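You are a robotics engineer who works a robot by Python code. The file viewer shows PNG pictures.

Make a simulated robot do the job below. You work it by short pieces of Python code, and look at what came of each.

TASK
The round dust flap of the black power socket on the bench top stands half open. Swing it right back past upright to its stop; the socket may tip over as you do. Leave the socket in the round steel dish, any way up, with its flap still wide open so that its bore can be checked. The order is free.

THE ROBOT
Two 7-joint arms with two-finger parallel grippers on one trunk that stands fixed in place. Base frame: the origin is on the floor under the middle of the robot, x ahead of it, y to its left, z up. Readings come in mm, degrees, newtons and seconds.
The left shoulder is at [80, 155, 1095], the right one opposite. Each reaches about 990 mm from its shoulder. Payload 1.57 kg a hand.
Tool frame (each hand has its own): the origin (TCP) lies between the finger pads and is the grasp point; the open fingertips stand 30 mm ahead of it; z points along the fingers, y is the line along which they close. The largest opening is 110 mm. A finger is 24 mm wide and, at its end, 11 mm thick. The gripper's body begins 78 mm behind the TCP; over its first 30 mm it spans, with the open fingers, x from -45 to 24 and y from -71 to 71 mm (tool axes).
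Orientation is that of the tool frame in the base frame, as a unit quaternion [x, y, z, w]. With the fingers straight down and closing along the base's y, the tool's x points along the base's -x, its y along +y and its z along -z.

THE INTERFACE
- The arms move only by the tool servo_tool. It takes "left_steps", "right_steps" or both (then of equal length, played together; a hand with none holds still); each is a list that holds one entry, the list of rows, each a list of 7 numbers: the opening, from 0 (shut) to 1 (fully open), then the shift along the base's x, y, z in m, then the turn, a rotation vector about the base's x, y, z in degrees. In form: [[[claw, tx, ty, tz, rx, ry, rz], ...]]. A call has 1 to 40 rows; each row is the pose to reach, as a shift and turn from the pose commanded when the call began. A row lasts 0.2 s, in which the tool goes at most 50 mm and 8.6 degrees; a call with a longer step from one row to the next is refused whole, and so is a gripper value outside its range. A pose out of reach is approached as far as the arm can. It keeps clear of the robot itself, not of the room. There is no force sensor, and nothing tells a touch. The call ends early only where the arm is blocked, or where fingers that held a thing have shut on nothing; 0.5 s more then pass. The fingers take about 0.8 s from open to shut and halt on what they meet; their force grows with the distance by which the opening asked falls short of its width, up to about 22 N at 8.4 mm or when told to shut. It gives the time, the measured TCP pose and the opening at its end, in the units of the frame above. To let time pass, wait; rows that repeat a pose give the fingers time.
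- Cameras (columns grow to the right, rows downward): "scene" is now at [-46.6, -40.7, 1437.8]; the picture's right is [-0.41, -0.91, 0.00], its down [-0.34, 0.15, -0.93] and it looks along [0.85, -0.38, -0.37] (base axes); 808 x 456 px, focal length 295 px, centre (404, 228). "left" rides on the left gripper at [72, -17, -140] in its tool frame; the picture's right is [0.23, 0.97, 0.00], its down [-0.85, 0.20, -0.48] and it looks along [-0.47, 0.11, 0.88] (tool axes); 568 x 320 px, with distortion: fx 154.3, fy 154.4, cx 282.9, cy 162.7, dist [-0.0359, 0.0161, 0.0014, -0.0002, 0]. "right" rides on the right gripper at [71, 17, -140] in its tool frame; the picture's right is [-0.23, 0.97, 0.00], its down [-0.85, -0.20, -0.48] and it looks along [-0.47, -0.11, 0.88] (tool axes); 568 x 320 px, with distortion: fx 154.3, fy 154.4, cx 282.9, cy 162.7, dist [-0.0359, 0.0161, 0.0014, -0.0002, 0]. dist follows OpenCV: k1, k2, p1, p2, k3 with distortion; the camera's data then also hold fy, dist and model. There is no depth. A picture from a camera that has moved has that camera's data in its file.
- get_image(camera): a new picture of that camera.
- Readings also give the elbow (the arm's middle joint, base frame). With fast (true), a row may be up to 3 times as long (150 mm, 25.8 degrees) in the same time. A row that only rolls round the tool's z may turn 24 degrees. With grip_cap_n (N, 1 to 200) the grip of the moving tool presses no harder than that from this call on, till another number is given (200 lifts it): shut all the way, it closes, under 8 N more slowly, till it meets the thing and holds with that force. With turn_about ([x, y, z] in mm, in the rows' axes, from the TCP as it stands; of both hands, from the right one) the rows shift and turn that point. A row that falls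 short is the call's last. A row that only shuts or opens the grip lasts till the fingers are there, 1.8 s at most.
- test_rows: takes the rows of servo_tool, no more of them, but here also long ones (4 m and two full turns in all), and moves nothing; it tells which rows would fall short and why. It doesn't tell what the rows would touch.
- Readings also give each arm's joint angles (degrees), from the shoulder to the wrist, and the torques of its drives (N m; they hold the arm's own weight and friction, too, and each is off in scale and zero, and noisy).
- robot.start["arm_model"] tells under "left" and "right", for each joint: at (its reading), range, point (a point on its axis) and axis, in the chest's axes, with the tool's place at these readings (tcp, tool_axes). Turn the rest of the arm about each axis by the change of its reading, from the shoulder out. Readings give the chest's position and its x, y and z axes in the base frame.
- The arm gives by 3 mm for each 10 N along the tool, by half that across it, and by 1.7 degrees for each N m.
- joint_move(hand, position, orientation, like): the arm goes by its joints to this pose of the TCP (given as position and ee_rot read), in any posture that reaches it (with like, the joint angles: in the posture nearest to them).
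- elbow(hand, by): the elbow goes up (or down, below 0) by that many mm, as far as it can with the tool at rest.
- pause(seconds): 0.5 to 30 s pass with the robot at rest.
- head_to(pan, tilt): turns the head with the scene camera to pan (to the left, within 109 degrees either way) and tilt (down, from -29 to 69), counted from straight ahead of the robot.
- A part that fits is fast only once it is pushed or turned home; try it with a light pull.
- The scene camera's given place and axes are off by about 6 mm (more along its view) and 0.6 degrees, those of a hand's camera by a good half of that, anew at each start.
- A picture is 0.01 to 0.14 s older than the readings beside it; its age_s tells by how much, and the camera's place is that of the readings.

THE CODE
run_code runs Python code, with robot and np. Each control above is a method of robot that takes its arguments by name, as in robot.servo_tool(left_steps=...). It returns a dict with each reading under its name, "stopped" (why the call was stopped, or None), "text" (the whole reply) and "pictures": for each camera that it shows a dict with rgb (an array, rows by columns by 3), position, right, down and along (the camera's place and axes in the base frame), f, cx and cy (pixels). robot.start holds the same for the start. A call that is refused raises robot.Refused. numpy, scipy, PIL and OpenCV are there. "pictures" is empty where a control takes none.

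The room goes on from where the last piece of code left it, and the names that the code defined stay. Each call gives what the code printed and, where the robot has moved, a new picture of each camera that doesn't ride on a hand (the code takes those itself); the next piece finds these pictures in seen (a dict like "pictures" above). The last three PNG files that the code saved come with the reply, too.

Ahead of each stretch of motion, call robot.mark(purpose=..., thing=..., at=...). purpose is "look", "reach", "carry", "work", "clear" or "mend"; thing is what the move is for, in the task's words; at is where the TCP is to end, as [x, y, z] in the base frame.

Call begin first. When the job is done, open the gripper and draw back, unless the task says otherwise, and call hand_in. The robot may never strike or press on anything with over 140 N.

Request:
begin()

```text
The code runs in /workdir/runs/start0.
time_s: 0.0
left_position: [492.9, 140.8, 1164.7]
left_ee_rot: [0.001, 1.0, 0.0, -0.001]
left_opening: 110.1
left_joint angles: [-7.2, 5.1, 1.6, 104.3, -9.7, 72.1, 11.8]
left_joint torques: [-2.08, -10.68, 0.68, -7.25, 0.03, 0.18, -0.03]
left_elbow: [151.4, 206.7, 1477.6]
right_position: [522.8, -244.4, 1169.1]
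right_ee_rot: [-0.001, 1.0, 0.0, -0.001]
right_opening: 110.1
right_joint angles: [4.2, 8.4, -0.7, 96.8, -9.4, 74.2, -2.3]
right_joint torques: [-1.96, -16.53, 1.83, -8.77, 0.12, 0.04, 0.14]
right_elbow: [174.4, -221.0, 1469.4]
chest position: [82.8, -1.0, 1095.2]
chest axes: [[1.0, -0.0002, -0.0027], [0.0002, 1.0, 0.0002], [0.0027, -0.0002, 1.0]]
head pan, tilt: [-24.3, 21.7]
at 0 s; pictures: scene
```

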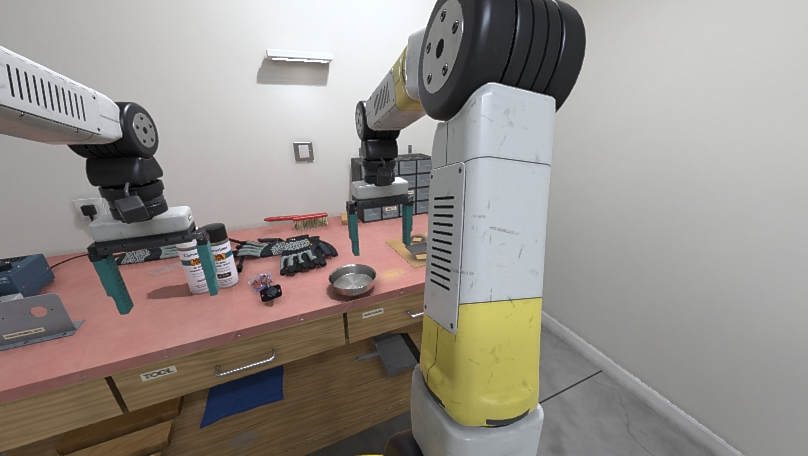

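```python
from PIL import Image
import cv2
def sv(rgb,name,box=None,s=1):
    im=Image.fromarray(np.asarray(rgb).astype(np.uint8))
    if box: im=im.crop(box)
    if s!=1: im=im.resize((int(im.width*s),int(im.height*s)),Image.BICUBIC)
    im.save(name)
print(robot.start.keys())
print(robot.start['arm_model'])
S0=robot.get_image(camera='scene')['pictures']['scene']
print({k:v for k,v in S0.items() if k!='rgb'})
sv(S0['rgb'],'s.png',(220,230,400,330),6)
L0=robot.get_image(camera='left')['pictures']['left']
R0=robot.get_image(camera='right')['pictures']['right']
print({k:v for k,v in L0.items() if k!='rgb'})
print({k:v for k,v in R0.items() if k!='rgb'})
sv(L0['rgb'],'l.png',None,2);sv(R0['rgb'],'r.png',None,2)
```

```text
dict_keys(['stopped', 'text', 'time_s', 'left_position', 'left_ee_rot', 'left_opening', 'left_joint angles', 'left_joint torques', 'left_elbow', 'right_position', 'right_ee_rot', 'right_opening', 'right_joint angles', 'right_joint torques', 'right_elbow', 'chest position', 'chest axes', 'head pan, tilt', 'pictures', 'arm_model'])
{'left': {'at': [-7.17, 5.06, 1.6, 104.34, -9.68, 72.14, 11.84], 'range': [[-129.0, 129.0], [-84.0, 118.0], [-147.0, 147.0], [2.0, 147.0], [-164.0, 164.0], [-115.0, 115.0], [-172.0, 172.0]], 'point': [[-2.5, 131.3, -147.8], [-2.9, 155.2, 0.3], [7.1, 172.6, 116.2], [68.3, 206.9, 384.4], [184.7, 189.1, 387.0], [405.4, 142.9, 315.4], [405.7, 142.9, 245.4]], 'axis': [[-0.0026, 0.1595, 0.9872], [0.1252, 0.9795, -0.1579], [-0.085, -0.148, -0.9853], [0.1527, 0.9753, -0.1597], [-0.9329, 0.1956, 0.3025], [0.2054, 0.9787, 0.0006], [-0.0044, 0.0003, 1.0]], 'slides': [False, False, False, False, False, False, False], 'tcp': [406.4, 142.8, 72.4], 'tool_axes': [[-1.0, 0.0002, -0.0044], [0.0002, 1.0, -0.0003], [0.0044, -0.0003, -1.0]]}, 'right':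 {'at': [4.18, 8.39, -0.68, 96.76, -9.39, 74.18, -2.34], 'range': [[-129.0, 129.0], [-84.0, 118.0], [-147.0, 147.0], [2.0, 147.0], [-164.0, 164.0], [-115.0, 115.0], [-172.0, 172.0]], 'point': [[-2.5, -130.9, -147.7], [-2.9, -154.8, 0.4], [13.9, -174.5, 115.1], [91.1, -222.9, 376.9], [208.2, -234.0, 383.7], [435.8, -243.4, 320.2], [436.1, -243.4, 250.2]], 'axis': [[0.0026, 0.1591, -0.9872], [0.0725, 0.9846, 0.1589], [0.1429, -0.1679, 0.9754], [0.0842, 0.984, 0.1571], [0.9625, -0.0395, -0.2685], [0.041, 0.9992, 0.0], [0.0042, -0.0002, -1.0]], 'slides': [False, False, False, False, False, False, False], 'tcp': [436.8, -243.4, 77.2], 'tool_axes': [[-1.0, 0.0001, -0.0042], [0.0001, 1.0, -0.0002], [0.0042, -0.0002, -1.0]]}}
{'position': array([ -46.6,  -40.7, 1437.8]), 'right': array([-4.116e-01, -9.113e-01,  9.000e-04]), 'down': array([-0.3388,  0.1521, -0.9285]), 'along': array([ 0.846 , -0.3825, -0.3714]), 'f': 295.4, 'cx': 404.0, 'cy': 228.0, 'age_s': 0.043}
{'position': array([ 421.5,  125.7, 1304.6]), 'right': array([-0.2264,  0.974 , -0.    ]), 'down': array([0.8558, 0.1989, 0.4776]), 'along': array([ 0.4652,  0.1081, -0.8786]), 'f': 154.3, 'cx': 282.9, 'cy': 162.7, 'fy': 154.4, 'dist': array([-0.0359,  0.0161,  0.0014, -0.0002,  0.    ]), 'model': 'radial', 'age_s': 0.019}
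{'position': array([ 453.1, -227.9, 1308.9]), 'right': array([ 2.270e-01,  9.739e-01, -1.000e-04]), 'down': array([ 0.8547, -0.1992,  0.4793]), 'along': array([ 0.4668, -0.1089, -0.8776]), 'f': 154.3, 'cx': 282.9, 'cy': 162.7, 'fy': 154.4, 'dist': array([-0.0359,  0.0161,  0.0014, -0.0002,  0.    ]), 'model': 'radial', 'age_s': 0.033}
at 0 s; pictures: s.png, l.png, r.png
```

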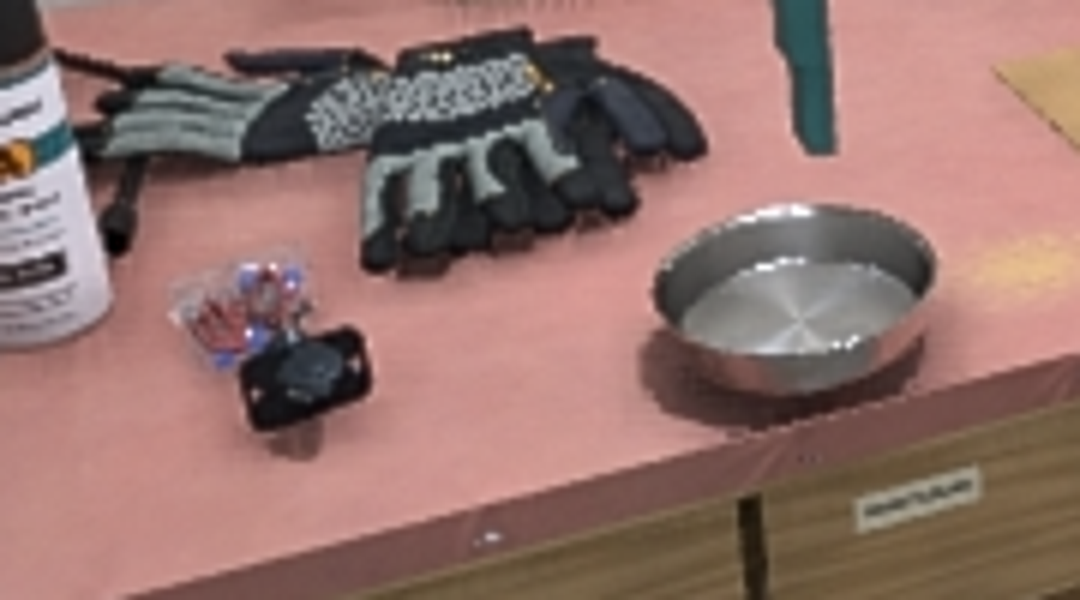

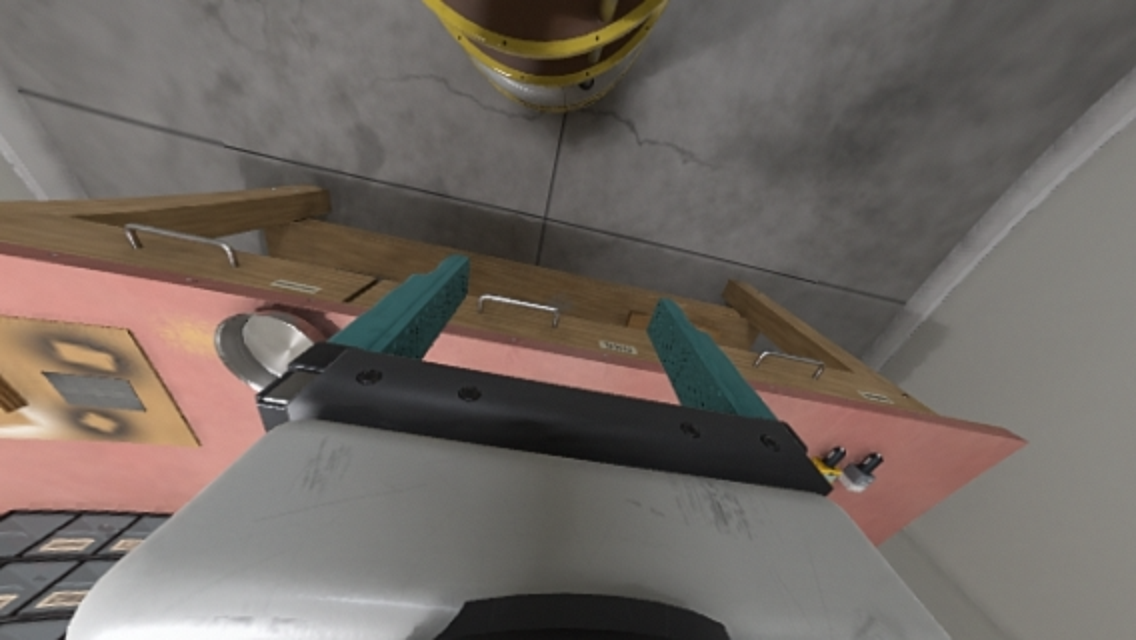

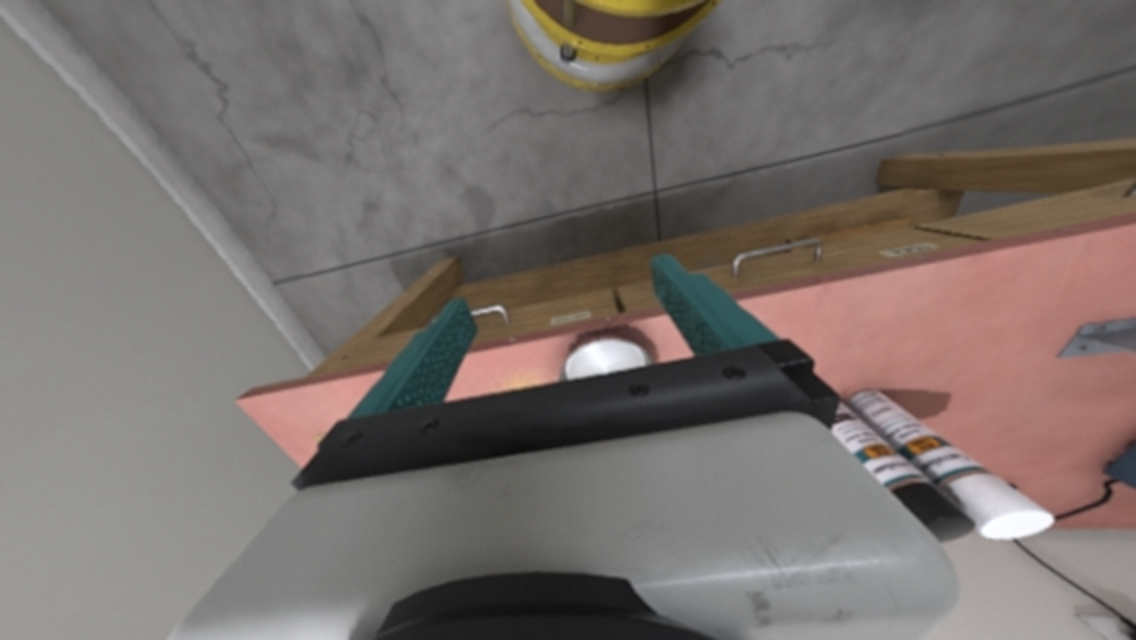

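```python
from scipy.spatial.transform import Rotation as Rot
def ray(P,u,v):
    if 'dist' in P:
        K=np.array([[P['f'],0,P['cx']],[0,P['fy'],P['cy']],[0,0,1]])
        x,y=cv2.undistortPoints(np.array([[[u,v]]],float),K,np.array(P['dist']))[0,0]
    else: x,y=(u-P['cx'])/P['f'],(v-P['cy'])/P['f']
    d=x*np.array(P['right'])+y*np.array(P['down'])+np.array(P['along'])
    return np.array(P['position']),d/np.linalg.norm(d)
def proj(P,X):
    X=np.atleast_2d(X)-np.array(P['position'])
    c=np.stack([X@P['right'],X@P['down'],X@P['along']],1)
    K=np.array([[P['f'],0,P['cx']],[0,P.get('fy',P['f']),P['cy']],[0,0,1]])
    return cv2.projectPoints(c,np.zeros(3),np.zeros(3),K,np.array(P.get('dist',np.zeros(5)),float))[0][:,0]
def onz(P,u,v,z):
    o,d=ray(P,u,v);return o+d*(z-o[2])/d[2]
def tri(*a):
    A=np.zeros((3,3));b=np.zeros(3);rs=[ray(*x) for x in a]
    for o,d in rs:
        M=np.eye(3)-np.outer(d,d);A+=M;b+=M@o
    X=np.linalg.solve(A,b)
    return X.round(1),[round(float(np.linalg.norm(np.cross(X-o,d))),1) for o,d in rs]
np.set_printoptions(suppress=True,precision=3)
print('TOOL label',tri((S0,158.5,373),(L0,309,173.5),(R0,454,125)))
print('label2',tri((S0,373,312.5),(L0,148,143.3),(R0,285.5,159)))
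print('stain',tri((S0,391,274.5),(L0,96,168)))
sv(S0['rgb'],'s.png',(0,180,460,456),3)
sv(L0['rgb'],'l.png',(0,90,284,250),5);sv(R0['rgb'],'r.png',(250,90,568,290),4)
```

```text
TOOL label (array([703.2, 288.4, 822.5]), [6.5, 3.8, 5.3])
label2 (array([ 699.5, -271.6,  832.7]), [4.1, 3.2, 5.9])
stain (array([ 767.4, -360.4,  918.1]), [0.1, 0.1])
at 0 s; pictures: s.png, l.png, r.png
```

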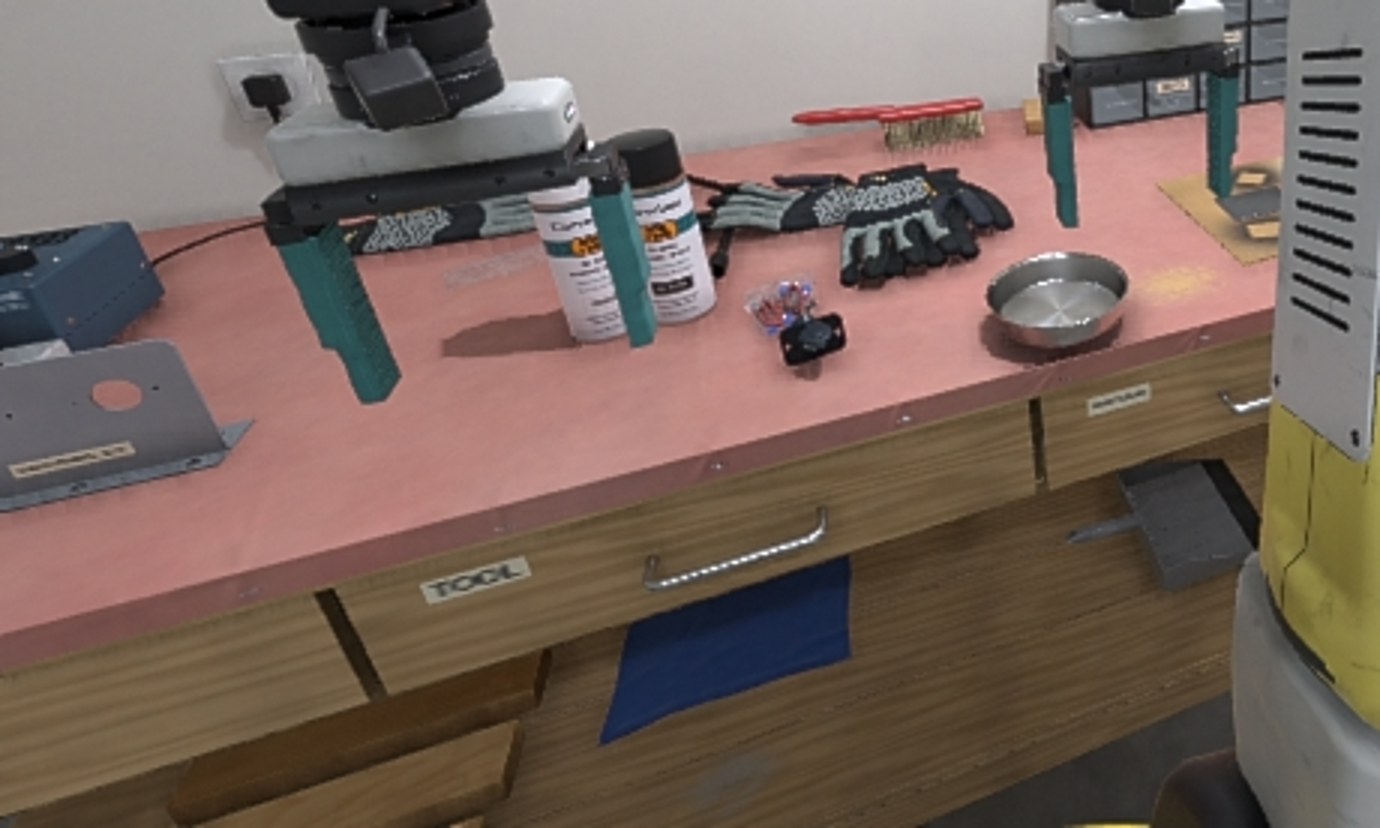

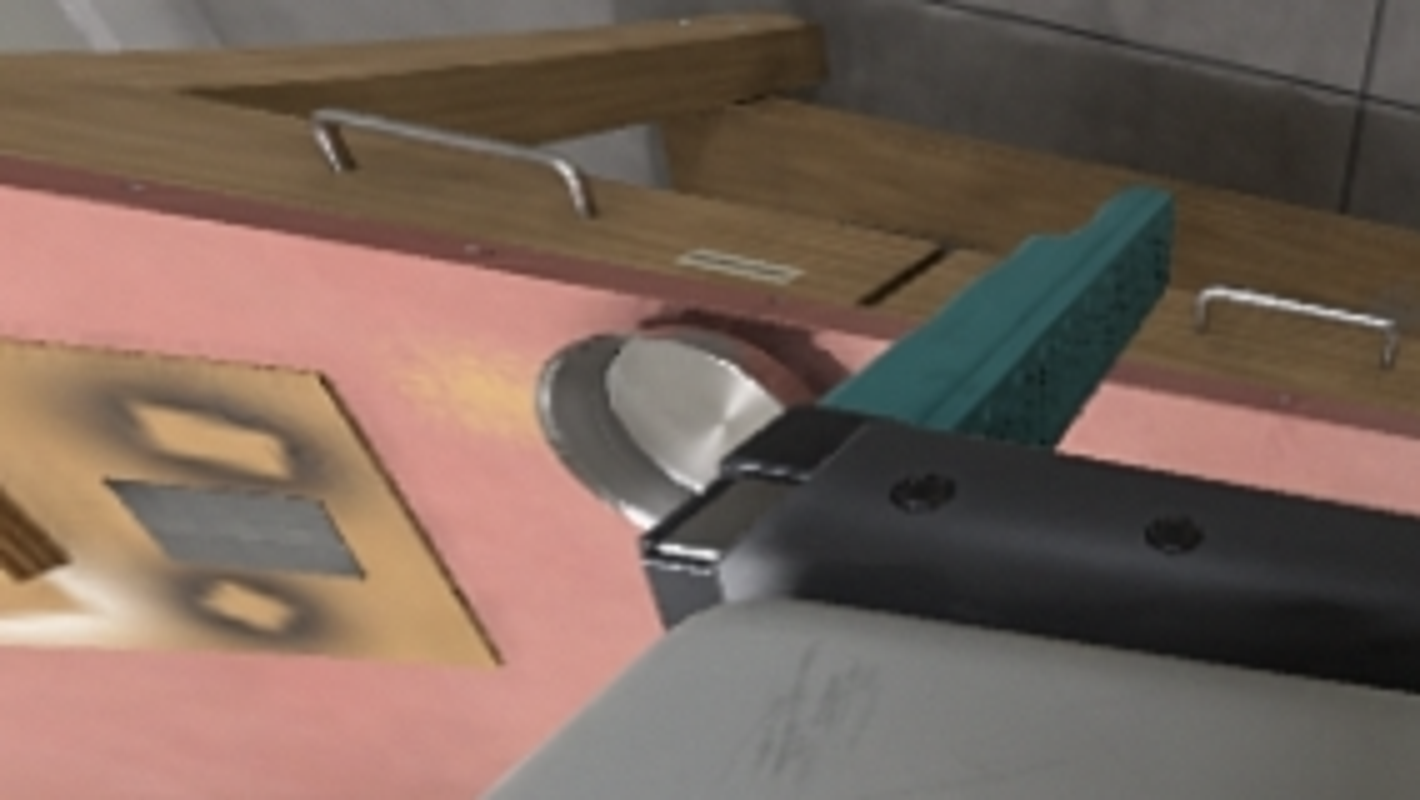

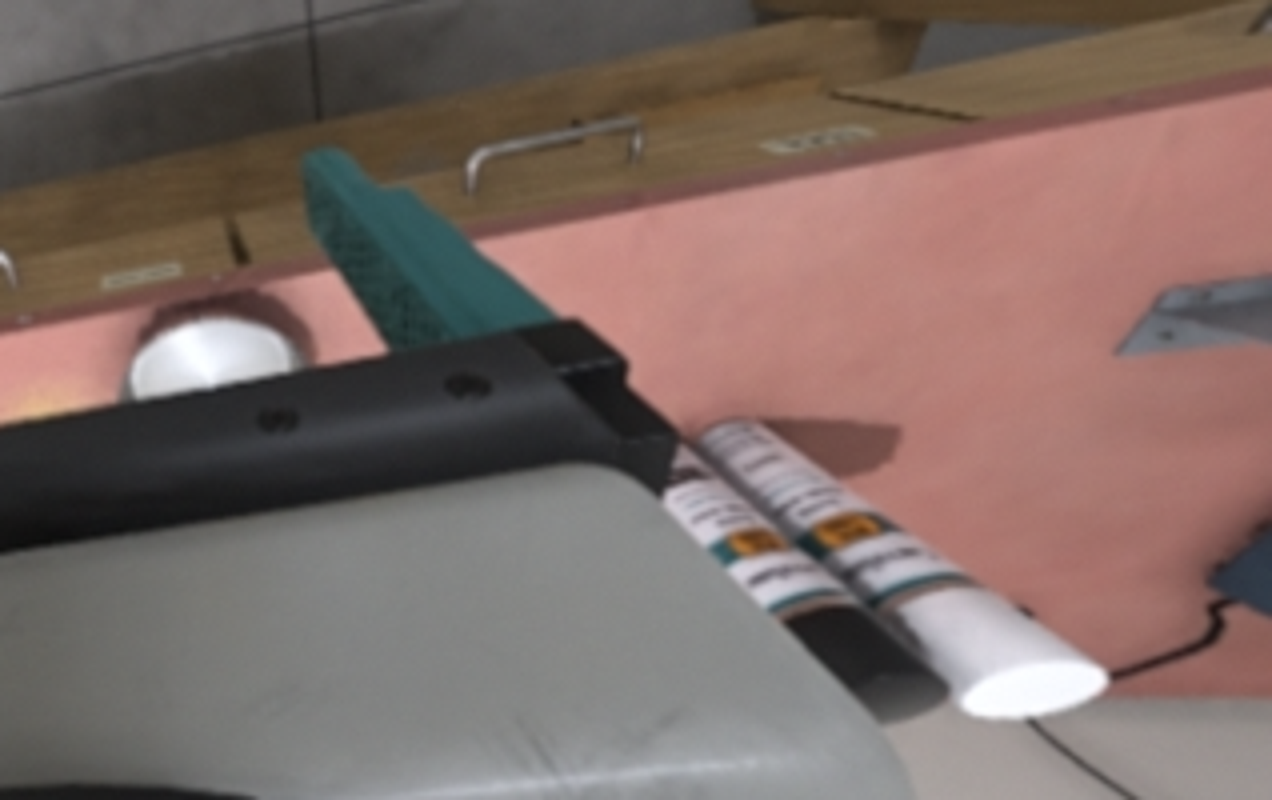

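```python
print(tri((S0,386.0,241.3),(L0,100,222.8)),tri((S0,414.3,267.8),(L0,64,164.3)))
print('dish c',tri((S0,353,284),(L0,145.5,174)))
for z in (905,915):
  print(z)
  for n,(u,v) in dict(sockshadow=(269,304),sock=(271,293),bag=(260,281),can1=(198,291),can2=(226,284),dishc=(353,284),edge1=(150,352.5),edge2=(400,289),glove=(283,275),glove2=(325,266)).items():
    print(n,onz(S0,u,v,z))
ims=[robot.get_image(camera='scene')['pictures']['scene']['rgb'].astype(float) for i in range(6)]
A=np.mean(ims,0)
sv(255*(A/255)**0.6,'s.png',(246,270,296,312),20)
```

```text
(array([1049.1, -450. ,  904.8]), [3.7, 3.7]) (array([ 782.9, -455.7,  910.5]), [3.1, 3.1])
dish c (array([ 760. , -225.5,  917.8]), [2.1, 2.1])
905
sockshadow [779.556  23.079 905.   ]
sock [838.237  15.963 905.   ]
bag [928.953  47.394 905.   ]
can1 [944.862 226.09  905.   ]
can2 [954.699 149.351 905.   ]
dishc [ 783.223 -231.735  905.   ]
edge1 [691.1   283.925 905.   ]
edge2 [ 692.892 -361.197  905.   ]
glove [938.689 -25.335 905.   ]
glove2 [ 943.41  -170.049  905.   ]
915
sockshadow [764.05   21.882 915.   ]
sock [821.629  14.899 915.   ]
bag [910.643  45.741 915.   ]
can1 [926.254 221.083 915.   ]
can2 [935.906 145.784 915.   ]
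dishc [ 767.649 -228.15   915.   ]
edge1 [677.254 277.832 915.   ]
edge2 [ 679.012 -355.181  915.   ]
glove [920.197 -25.623 915.   ]
glove2 [ 924.829 -167.622  915.   ]
at 0 s; pictures: s.png
```

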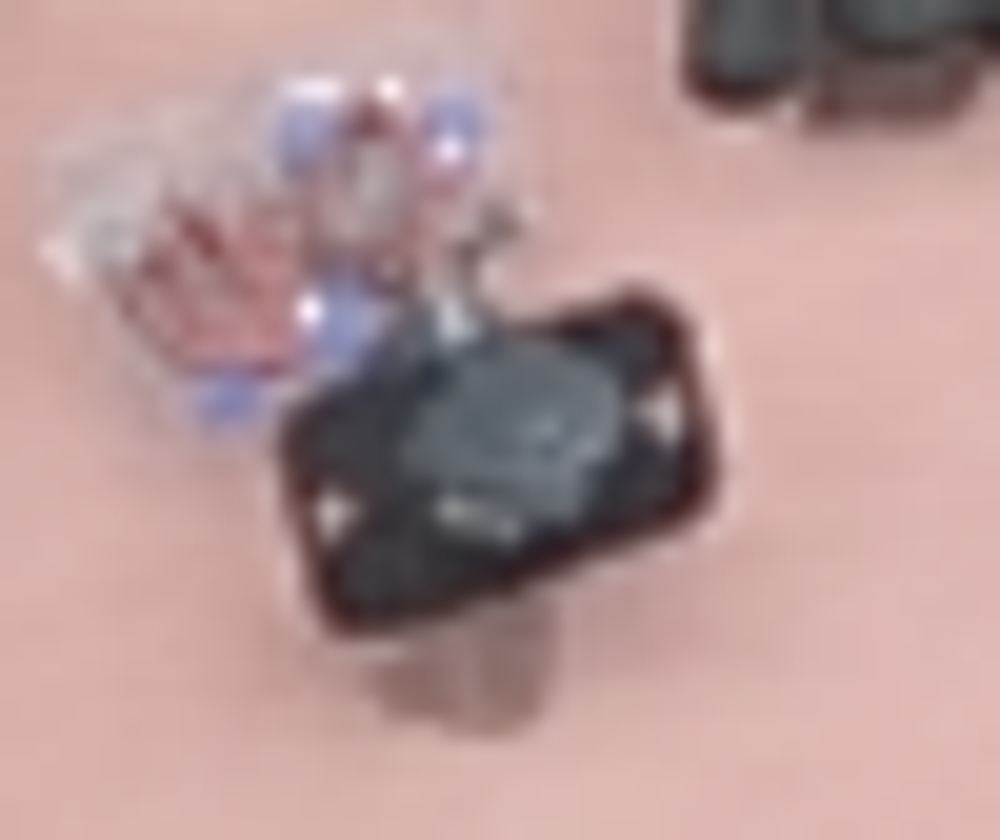

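```python
st=robot.start
cmd={h:dict(p=np.array(st[h+'_position'],float),R=Rot.from_quat(st[h+'_ee_rot']),g=1.0) for h in('left','right')}
DOWN=Rot.from_quat([0,1,0,0])
def ori(tilt=0,yaw=0,roll=0):
    return Rot.from_euler('z',yaw,degrees=True)*Rot.from_euler('y',-tilt,degrees=True)*DOWN*Rot.from_euler('z',roll,degrees=True)
def rows_from(h,poses):
    c=cmd[h]
    return [[float(g)]+list(map(float,(np.array(p)-c['p'])/1000))+list(map(float,(R*c['R'].inv()).as_rotvec(degrees=True))) for p,R,g in poses]
def seg(a,b,n=None,v=40,w=7):
    p0,R0_,g0=a;p1,R1,g1=b;p0=np.array(p0,float);p1=np.array(p1,float)
    rv=(R1*R0_.inv()).as_rotvec(degrees=True)
    if n is None: n=max(1,int(np.ceil(1.3*max(np.linalg.norm(p1-p0)/v,np.linalg.norm(rv)/w))))
    out=[]
    for i in range(1,n+1):
        t=i/n;s=0.5*t+0.5*(3*t*t-2*t**3)
        out.append((p0+(p1-p0)*s,Rot.from_rotvec(rv*s,degrees=True)*R0_,g0+(g1-g0)*s))
    return out
def cur(h): c=cmd[h];return (c['p'].copy(),c['R'],c['g'])
def play(left=None,right=None,test=False,**kw):
    a={}
    n=max(len(x) for x in (left,right) if x)
    for h,ps in(('left',left),('right',right)):
        if ps: a[h+'_steps']=[rows_from(h,list(ps)+[ps[-1]]*(n-len(ps)))]
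    if test:
        r=robot.test_rows(**a);print(r['text']);return r
    r=robot.servo_tool(**a,**kw)
    for h,ps in(('left',left),('right',right)):
        if ps: cmd[h]=dict(p=np.array(ps[-1][0],float),R=ps[-1][1],g=ps[-1][2])
    print('stopped',r['stopped']);print(r['text']);return r
def shot(c,n=4):
    Ps=[robot.get_image(camera=c)['pictures'][c] for i in range(n)]
    P=dict(Ps[-1]);P['rgb']=np.mean([p['rgb'].astype(float) for p in Ps],0);return P
def crop(P,X,name,half=40,s=12,gam=0.6):
    u,v=proj(P,np.array(X,float))[0];u=int(round(u));v=int(round(v))
    box=(u-half,v-half,u+half,v+half)
    sv(255*(P['rgb']/255)**gam,name,box,s);print(name,'box',box,'scale',s);return box
path=seg(cur('right'),([785,0,1015],ori(30,0),1.0))
play(right=path,test=True)
```

```text
every row is in reach
at 0 s; pictures: scene
```

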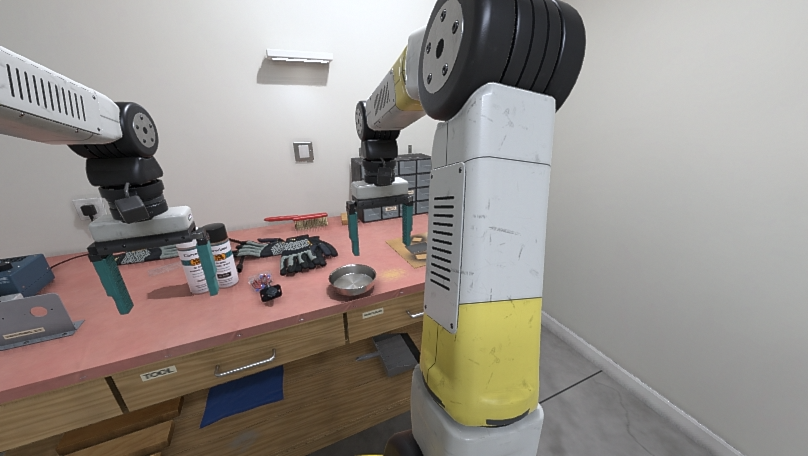

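```python
robot.mark(purpose='reach',thing='black power socket',at=[785,0,1015])
play(right=path)
R1=shot('right')
sv(R1['rgb'],'r.png',None,2)
crop(R1,[795,18,930],'rc.png',40,12)
```

```text
stopped None
time_s: 3.8
left_position: [492.9, 141.2, 1164.6]
left_ee_rot: [0.001, 1.0, 0.0, -0.001]
left_opening: 110.1
left_joint angles: [-7.2, 5.0, 1.6, 104.4, -9.7, 72.2, 11.9]
left_joint torques: [-2.08, -10.59, 0.73, -7.23, 0.08, 0.19, -0.03]
left_elbow: [151.4, 206.7, 1477.6]
right_position: [783.6, 1.3, 1018.6]
right_ee_rot: [0.0, 0.966, 0.0, 0.259]
right_opening: 110.1
right_joint angles: [-19.7, 42.2, -4.6, 80.7, -24.9, 32.5, 32.8]
right_joint torques: [-3.8, -27.15, 1.46, -9.08, -0.02, -0.28, 0.12]
right_elbow: [356.1, -102.6, 1371.3]
right joints allow a turn about the tool's z of: [190.0, -230.0]
chest position: [83.3, 1.0, 1095.2]
chest axes: [[1.0, 0.0, -0.0032], [0.0, 1.0, -0.0004], [0.0032, 0.0004, 1.0]]
head pan, tilt: [-24.3, 21.7]
rc.png box (251, 69, 331, 149) scale 12
at 4 s; pictures: scene, r.png, rc.png
```

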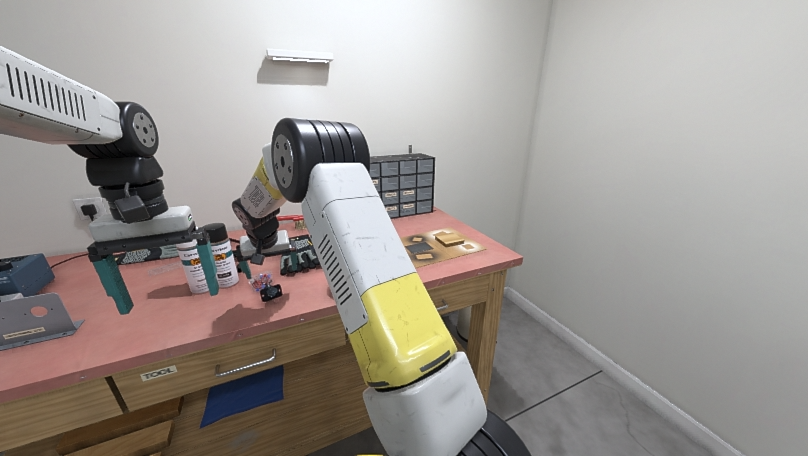

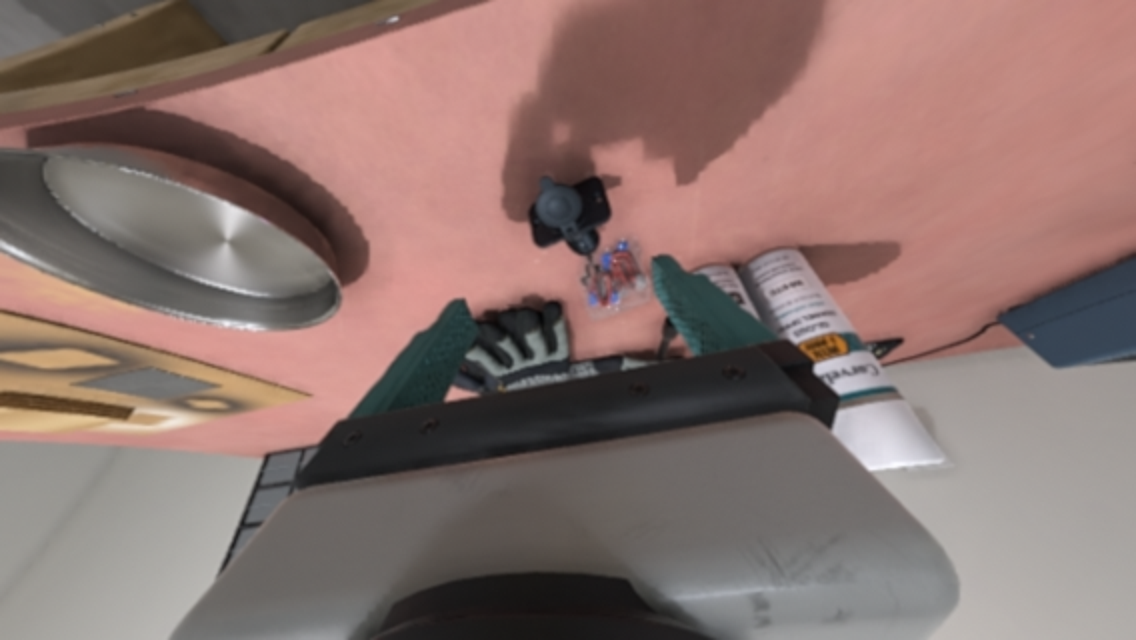

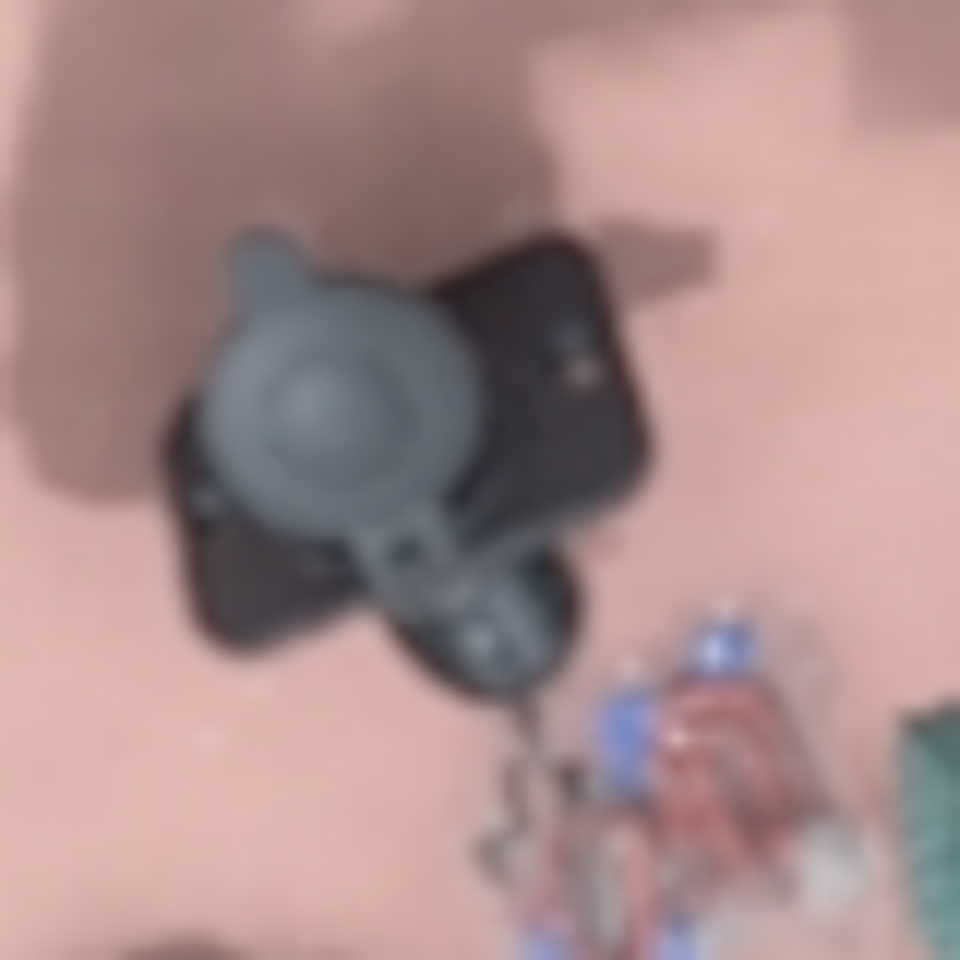

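```python
r1=lambda x,y:(R1,251+x/12,69+y/12)
s0=lambda x,y:(S0,246+x/20,270+y/20)
for n,a,b in [('holeL',(578,360),(333,513)),('holeR',(212,512),(662,412)),('tab',(255,232),(565,510)),('flapc',(340,408),(520,415)),('BL',(570,228),(325,650)),('TL',(665,480),(270,410)),('TR',(220,672),(675,280)),('BR',(155,425),(730,505)),('blue1',(718,650),(228,400)),('blue2',(625,735),(335,325)),('screw',(490,850),(505,220))]:
    print(n,tri(r1(*a),s0(*b)), onz(*r1(*a),910))
print('dish',tri((R1,113.5,121),(S0,353,284),(L0,145.5,174)))
print('card',tri((R1,155,197.5),(S0,386.0,241.3),(L0,100,222.8)))
im=Image.fromarray((255*(R1['rgb']/255)**0.5).astype(np.uint8)).crop((245,70,335,170)).resize((900,1000),Image.LANCZOS).rotate(180);im.save('rc.png')
S1=shot('scene',8);crop(S1,[795,18,930],'sc.png',25,20,0.5)
L1=shot('left');sv(L1['rgb'],'l.png',None,2)
```

```text
holeL (array([775.5,  32.5, 940.1]), [2.1, 2.1]) [798.371  33.035 910.   ]
holeR (array([782.6, -10.3, 940.7]), [0.2, 0.2]) [807.455 -15.46  910.   ]
tab (array([747.4,   3.1, 949.5]), [0.2, 0.2]) [771.849  -0.397 910.   ]
flapc (array([760.5,   7.1, 958.5]), [0.3, 0.3]) [796.913   3.723 910.   ]
BL (array([775.8,  36.3, 917.6]), [2.9, 2.9]) [780.91   34.082 910.   ]
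TL (array([779.2,  37.9, 956.6]), [2.2, 2.2]) [819.473  42.155 910.   ]
TR (array([791. , -13.8, 956.7]), [1.0, 1.0]) [834.412 -21.963 910.   ]
BR (array([785.1, -16.7, 920.8]), [0.1, 0.1]) [792.872 -18.497 910.   ]
blue1 (array([834.3,  47.7, 927.5]), [3.1, 3.1]) [852.109  47.548 910.   ]
blue2 (array([836.8,  32.6, 935.7]), [2.1, 2.1]) [865.433  32.742 910.   ]
screw (array([846.8,   9.7, 941.8]), [0.4, 0.4]) [885.046   8.934 910.   ]
dish (array([ 755.5, -223.3,  919.4]), [3.3, 3.7, 1.9])
card (array([1034.1, -444.1,  906.8]), [11.4, 8.5, 5.8])
sc.png box (245, 269, 295, 319) scale 20
at 4 s; pictures: rc.png, sc.png, l.png
```

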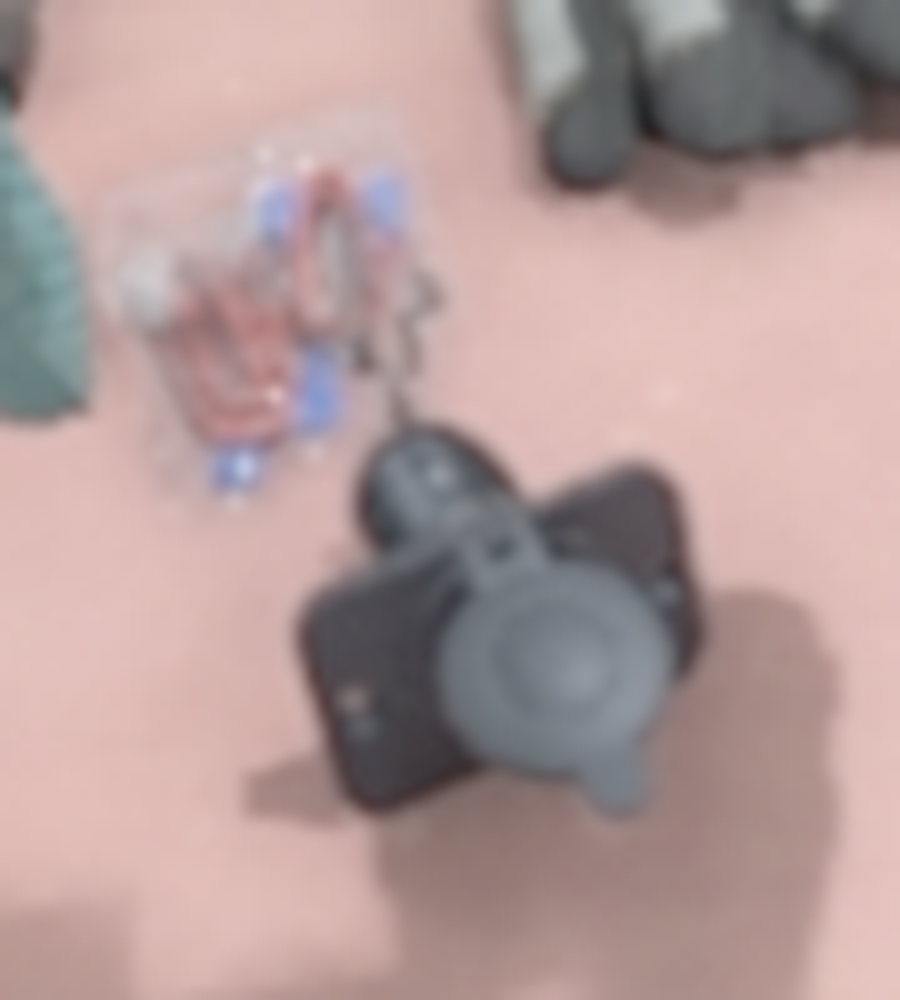

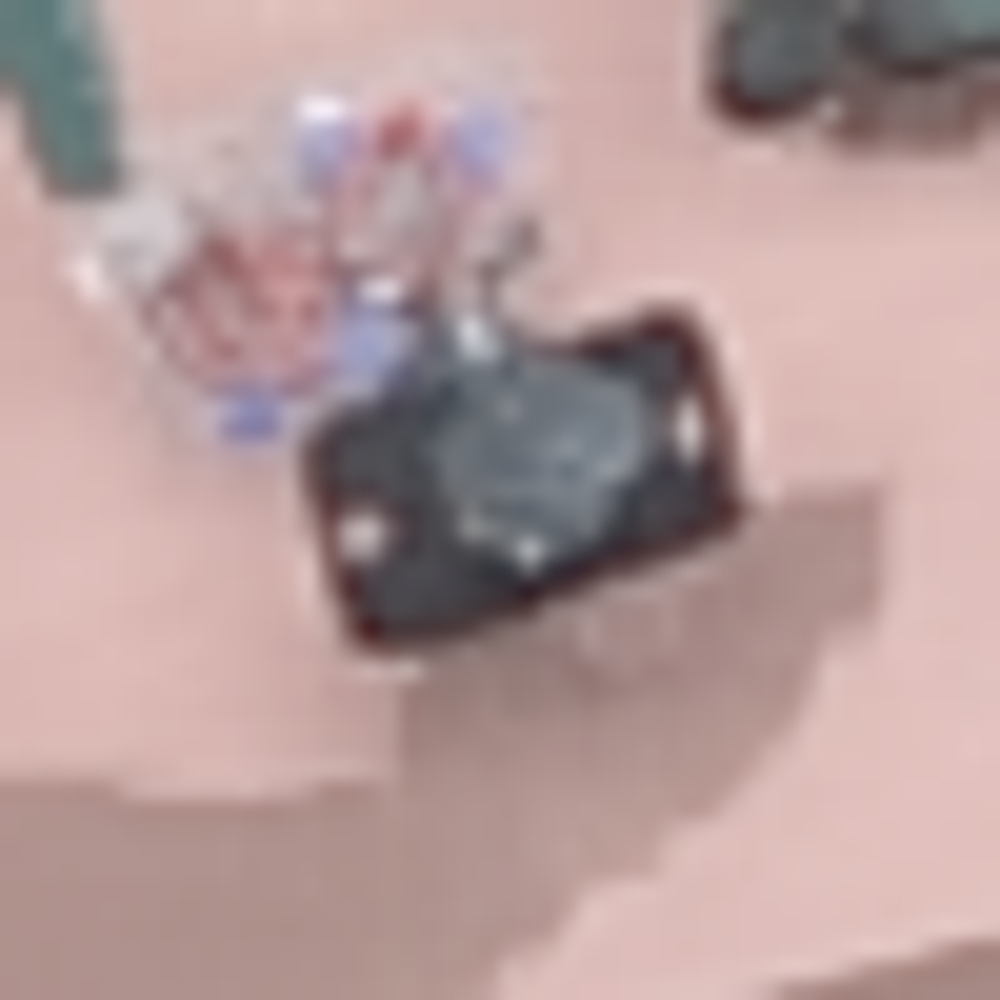

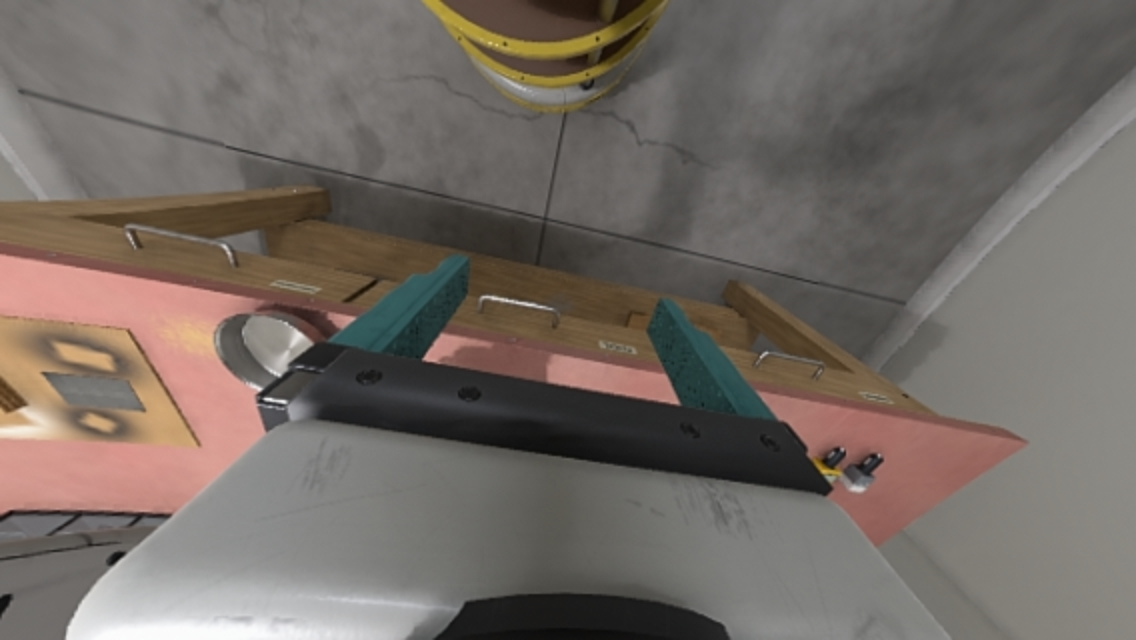

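```python
pathL=seg(cur('left'),([655,75,1000],ori(90,-20),0.0),w=8)
print(len(pathL))
r=play(left=pathL,test=True)
print({k:v for k,v in r.items() if k not in('pictures',)})
p2=pathL+seg(pathL[-1],([740,-20,1060],ori(100,-20),0.0))
r=play(left=p2,test=True)
```

```text
15
every row is in reach
{'stopped': None, 'text': 'every row is in reach', 'every row is in reach': ''}
every row is in reach
at 4 s; pictures: scene
```

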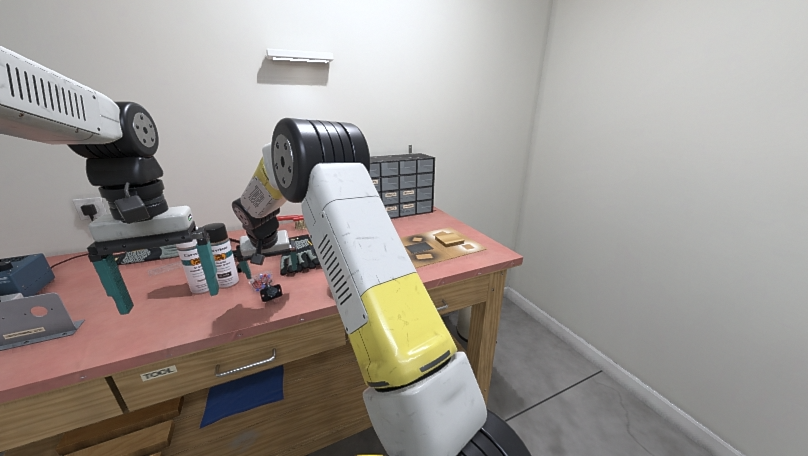

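```python
robot.mark(purpose='reach',thing='dust flap',at=[655,75,1000])
play(left=pathL)
L2=shot('left',8);R2=shot('right',8)
sv(L2['rgb'][::-1,::-1],'l.png',None,2)
crop(L2,[782,11,935],'lc.png',25,20)
print(L2['position'],R2['position'],R1['position'])
```

```text
stopped None
time_s: 7.9
left_position: [652.2, 75.7, 1001.8]
left_ee_rot: [0.123, 0.696, -0.125, 0.696]
left_opening: 0.0
left_joint angles: [-6.5, 44.2, -10.5, 135.8, -21.3, -89.3, -1.5]
left_joint torques: [-3.69, -18.36, 0.0, -2.08, 0.08, -1.15, -0.07]
left_elbow: [378.4, 168.7, 1350.6]
right_position: [783.7, 1.3, 1018.2]
right_ee_rot: [0.0, 0.966, 0.0, 0.259]
right_opening: 110.1
right_joint angles: [-19.7, 42.1, -4.6, 80.8, -24.9, 32.5, 32.8]
right_joint torques: [-3.78, -27.53, 1.47, -8.88, -0.05, -0.34, 0.14]
right_elbow: [356.1, -102.6, 1371.3]
left joints allow a turn about the tool's z of: [100.0, -290.0]
chest position: [85.5, 1.2, 1094.7]
chest axes: [[1.0, 0.0, -0.0037], [0.0, 1.0, -0.0003], [0.0037, 0.0003, 1.0]]
head pan, tilt: [-24.3, 21.7]
lc.png box (258, 57, 308, 107) scale 20
[515.3 107.8 931.4] [ 652.8   15.8 1102.2] [ 652.7   15.8 1102.4]
at 8 s; pictures: scene, l.png, lc.png
```

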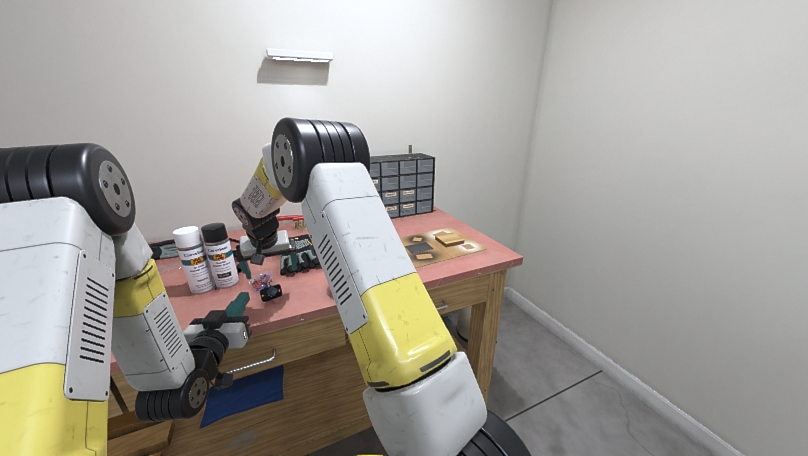

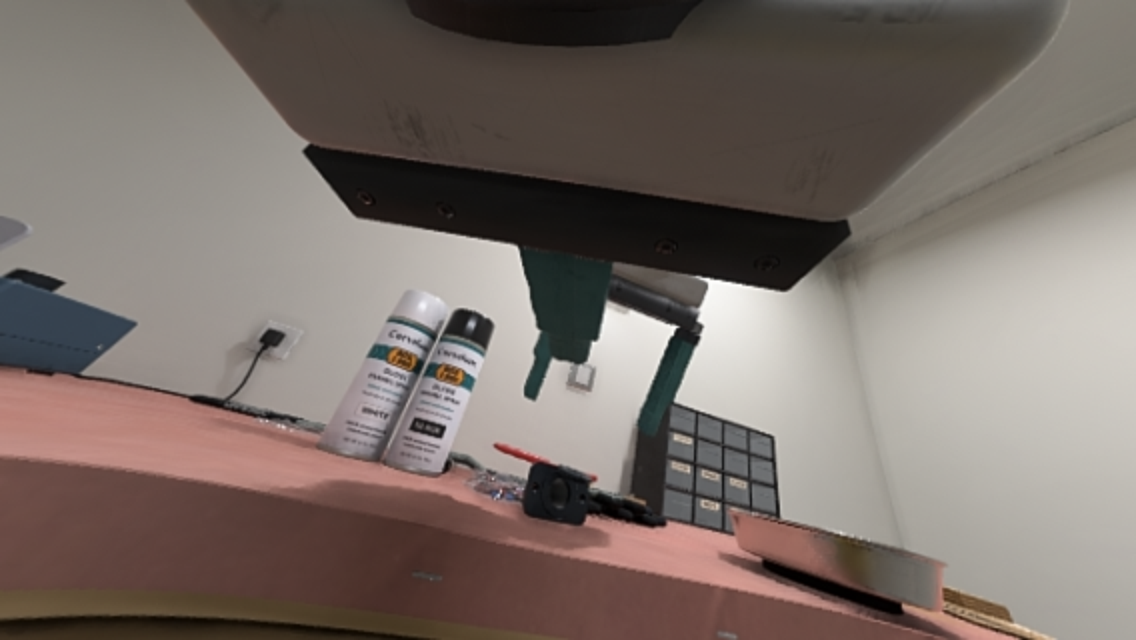

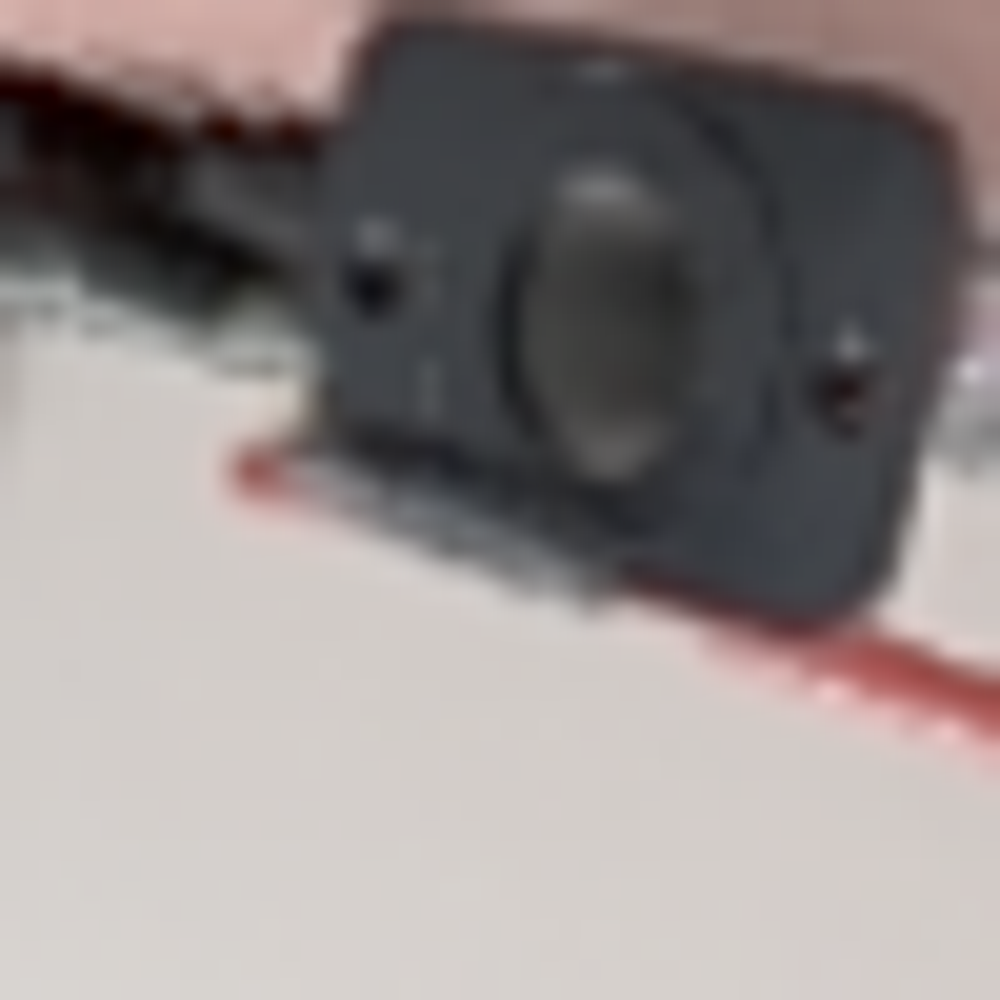

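```python
l2=lambda x,y:(L2,258+x/20,57+y/20)
for n,a,b in [('holeL',(578,352),(845,385)),('holeR',(210,508),(375,275)),('tab',(255,232),(290,462)),('flapc',(340,408),(460,545)),('BL',(570,228),(985,115)),('TL',(665,480),(880,660)),('TR',(220,672),(300,500)),('BR',(155,425),(365,5)),('hinge',(425,590),(580,585))]:
    print(n,tri(r1(*a),l2(*b)))
# check of cameras on fingertips
def tp(h,r,loc): return np.array(r[h+'_position'])+Rot.from_quat(r[h+'_ee_rot']).apply(loc)
rd=robot.get_image(camera='left');print(rd.keys())
def overlay(P,pts,name,box,s,gam=0.6,flip=True):
    im=np.array(Image.fromarray((255*(P['rgb']/255)**gam).astype(np.uint8)).crop(box).resize(((box[2]-box[0])*s,(box[3]-box[1])*s),Image.BICUBIC))
    if len(pts):
      for u,v in proj(P,np.array(pts,float)):
        cv2.circle(im,(int((u-box[0])*s),int((v-box[1])*s)),2,(255,255,0),-1)
    if flip: im=im[::-1,::-1]
    Image.fromarray(im).save(name)
rr={'right_position':[783.7,1.3,1018.2],'right_ee_rot':[0,0.966,0,0.259],'left_position':[652.2,75.7,1001.8],'left_ee_rot':[0.123,0.696,-0.125,0.696]}
pts=[tp('right',rr,[x,y,30]) for x in(-12,12) for y in(-66,-55,55,66)]+[tp('left',rr,[x,y,30]) for x in(-12,12) for y in(-11,0,11)]
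overlay(L2,pts,'l.png',(220,45,330,165),9,flip=False)
overlay(R2,pts[:8],'r.png',(210,70,360,180),8,flip=False)
overlay(L2,[],'d.png',(80,0,220,80),8,flip=False)
```

```text
holeL (array([790.4,  33.7, 920. ]), [1.5, 1.5])
holeR (array([799.3, -12.2, 920.5]), [1.8, 1.8])
tab (array([756.4,   2.6, 935.8]), [1.0, 1.0])
flapc (array([776.9,   7.9, 938.4]), [2.7, 2.7])
BL (array([789.3,  38. , 899.3]), [3.0, 3.0])
TL (array([795.6,  40.4, 938.8]), [2.3, 2.3])
TR (array([806.3, -16.2, 939.7]), [0.1, 0.1])
BR (array([800.4, -18.4, 901. ]), [2.0, 2.0])
hinge (array([802.1,  11.3, 939.8]), [1.8, 1.8])
dict_keys(['stopped', 'text', 'taken', 'pictures'])
at 8 s; pictures: l.png, r.png, d.png
```

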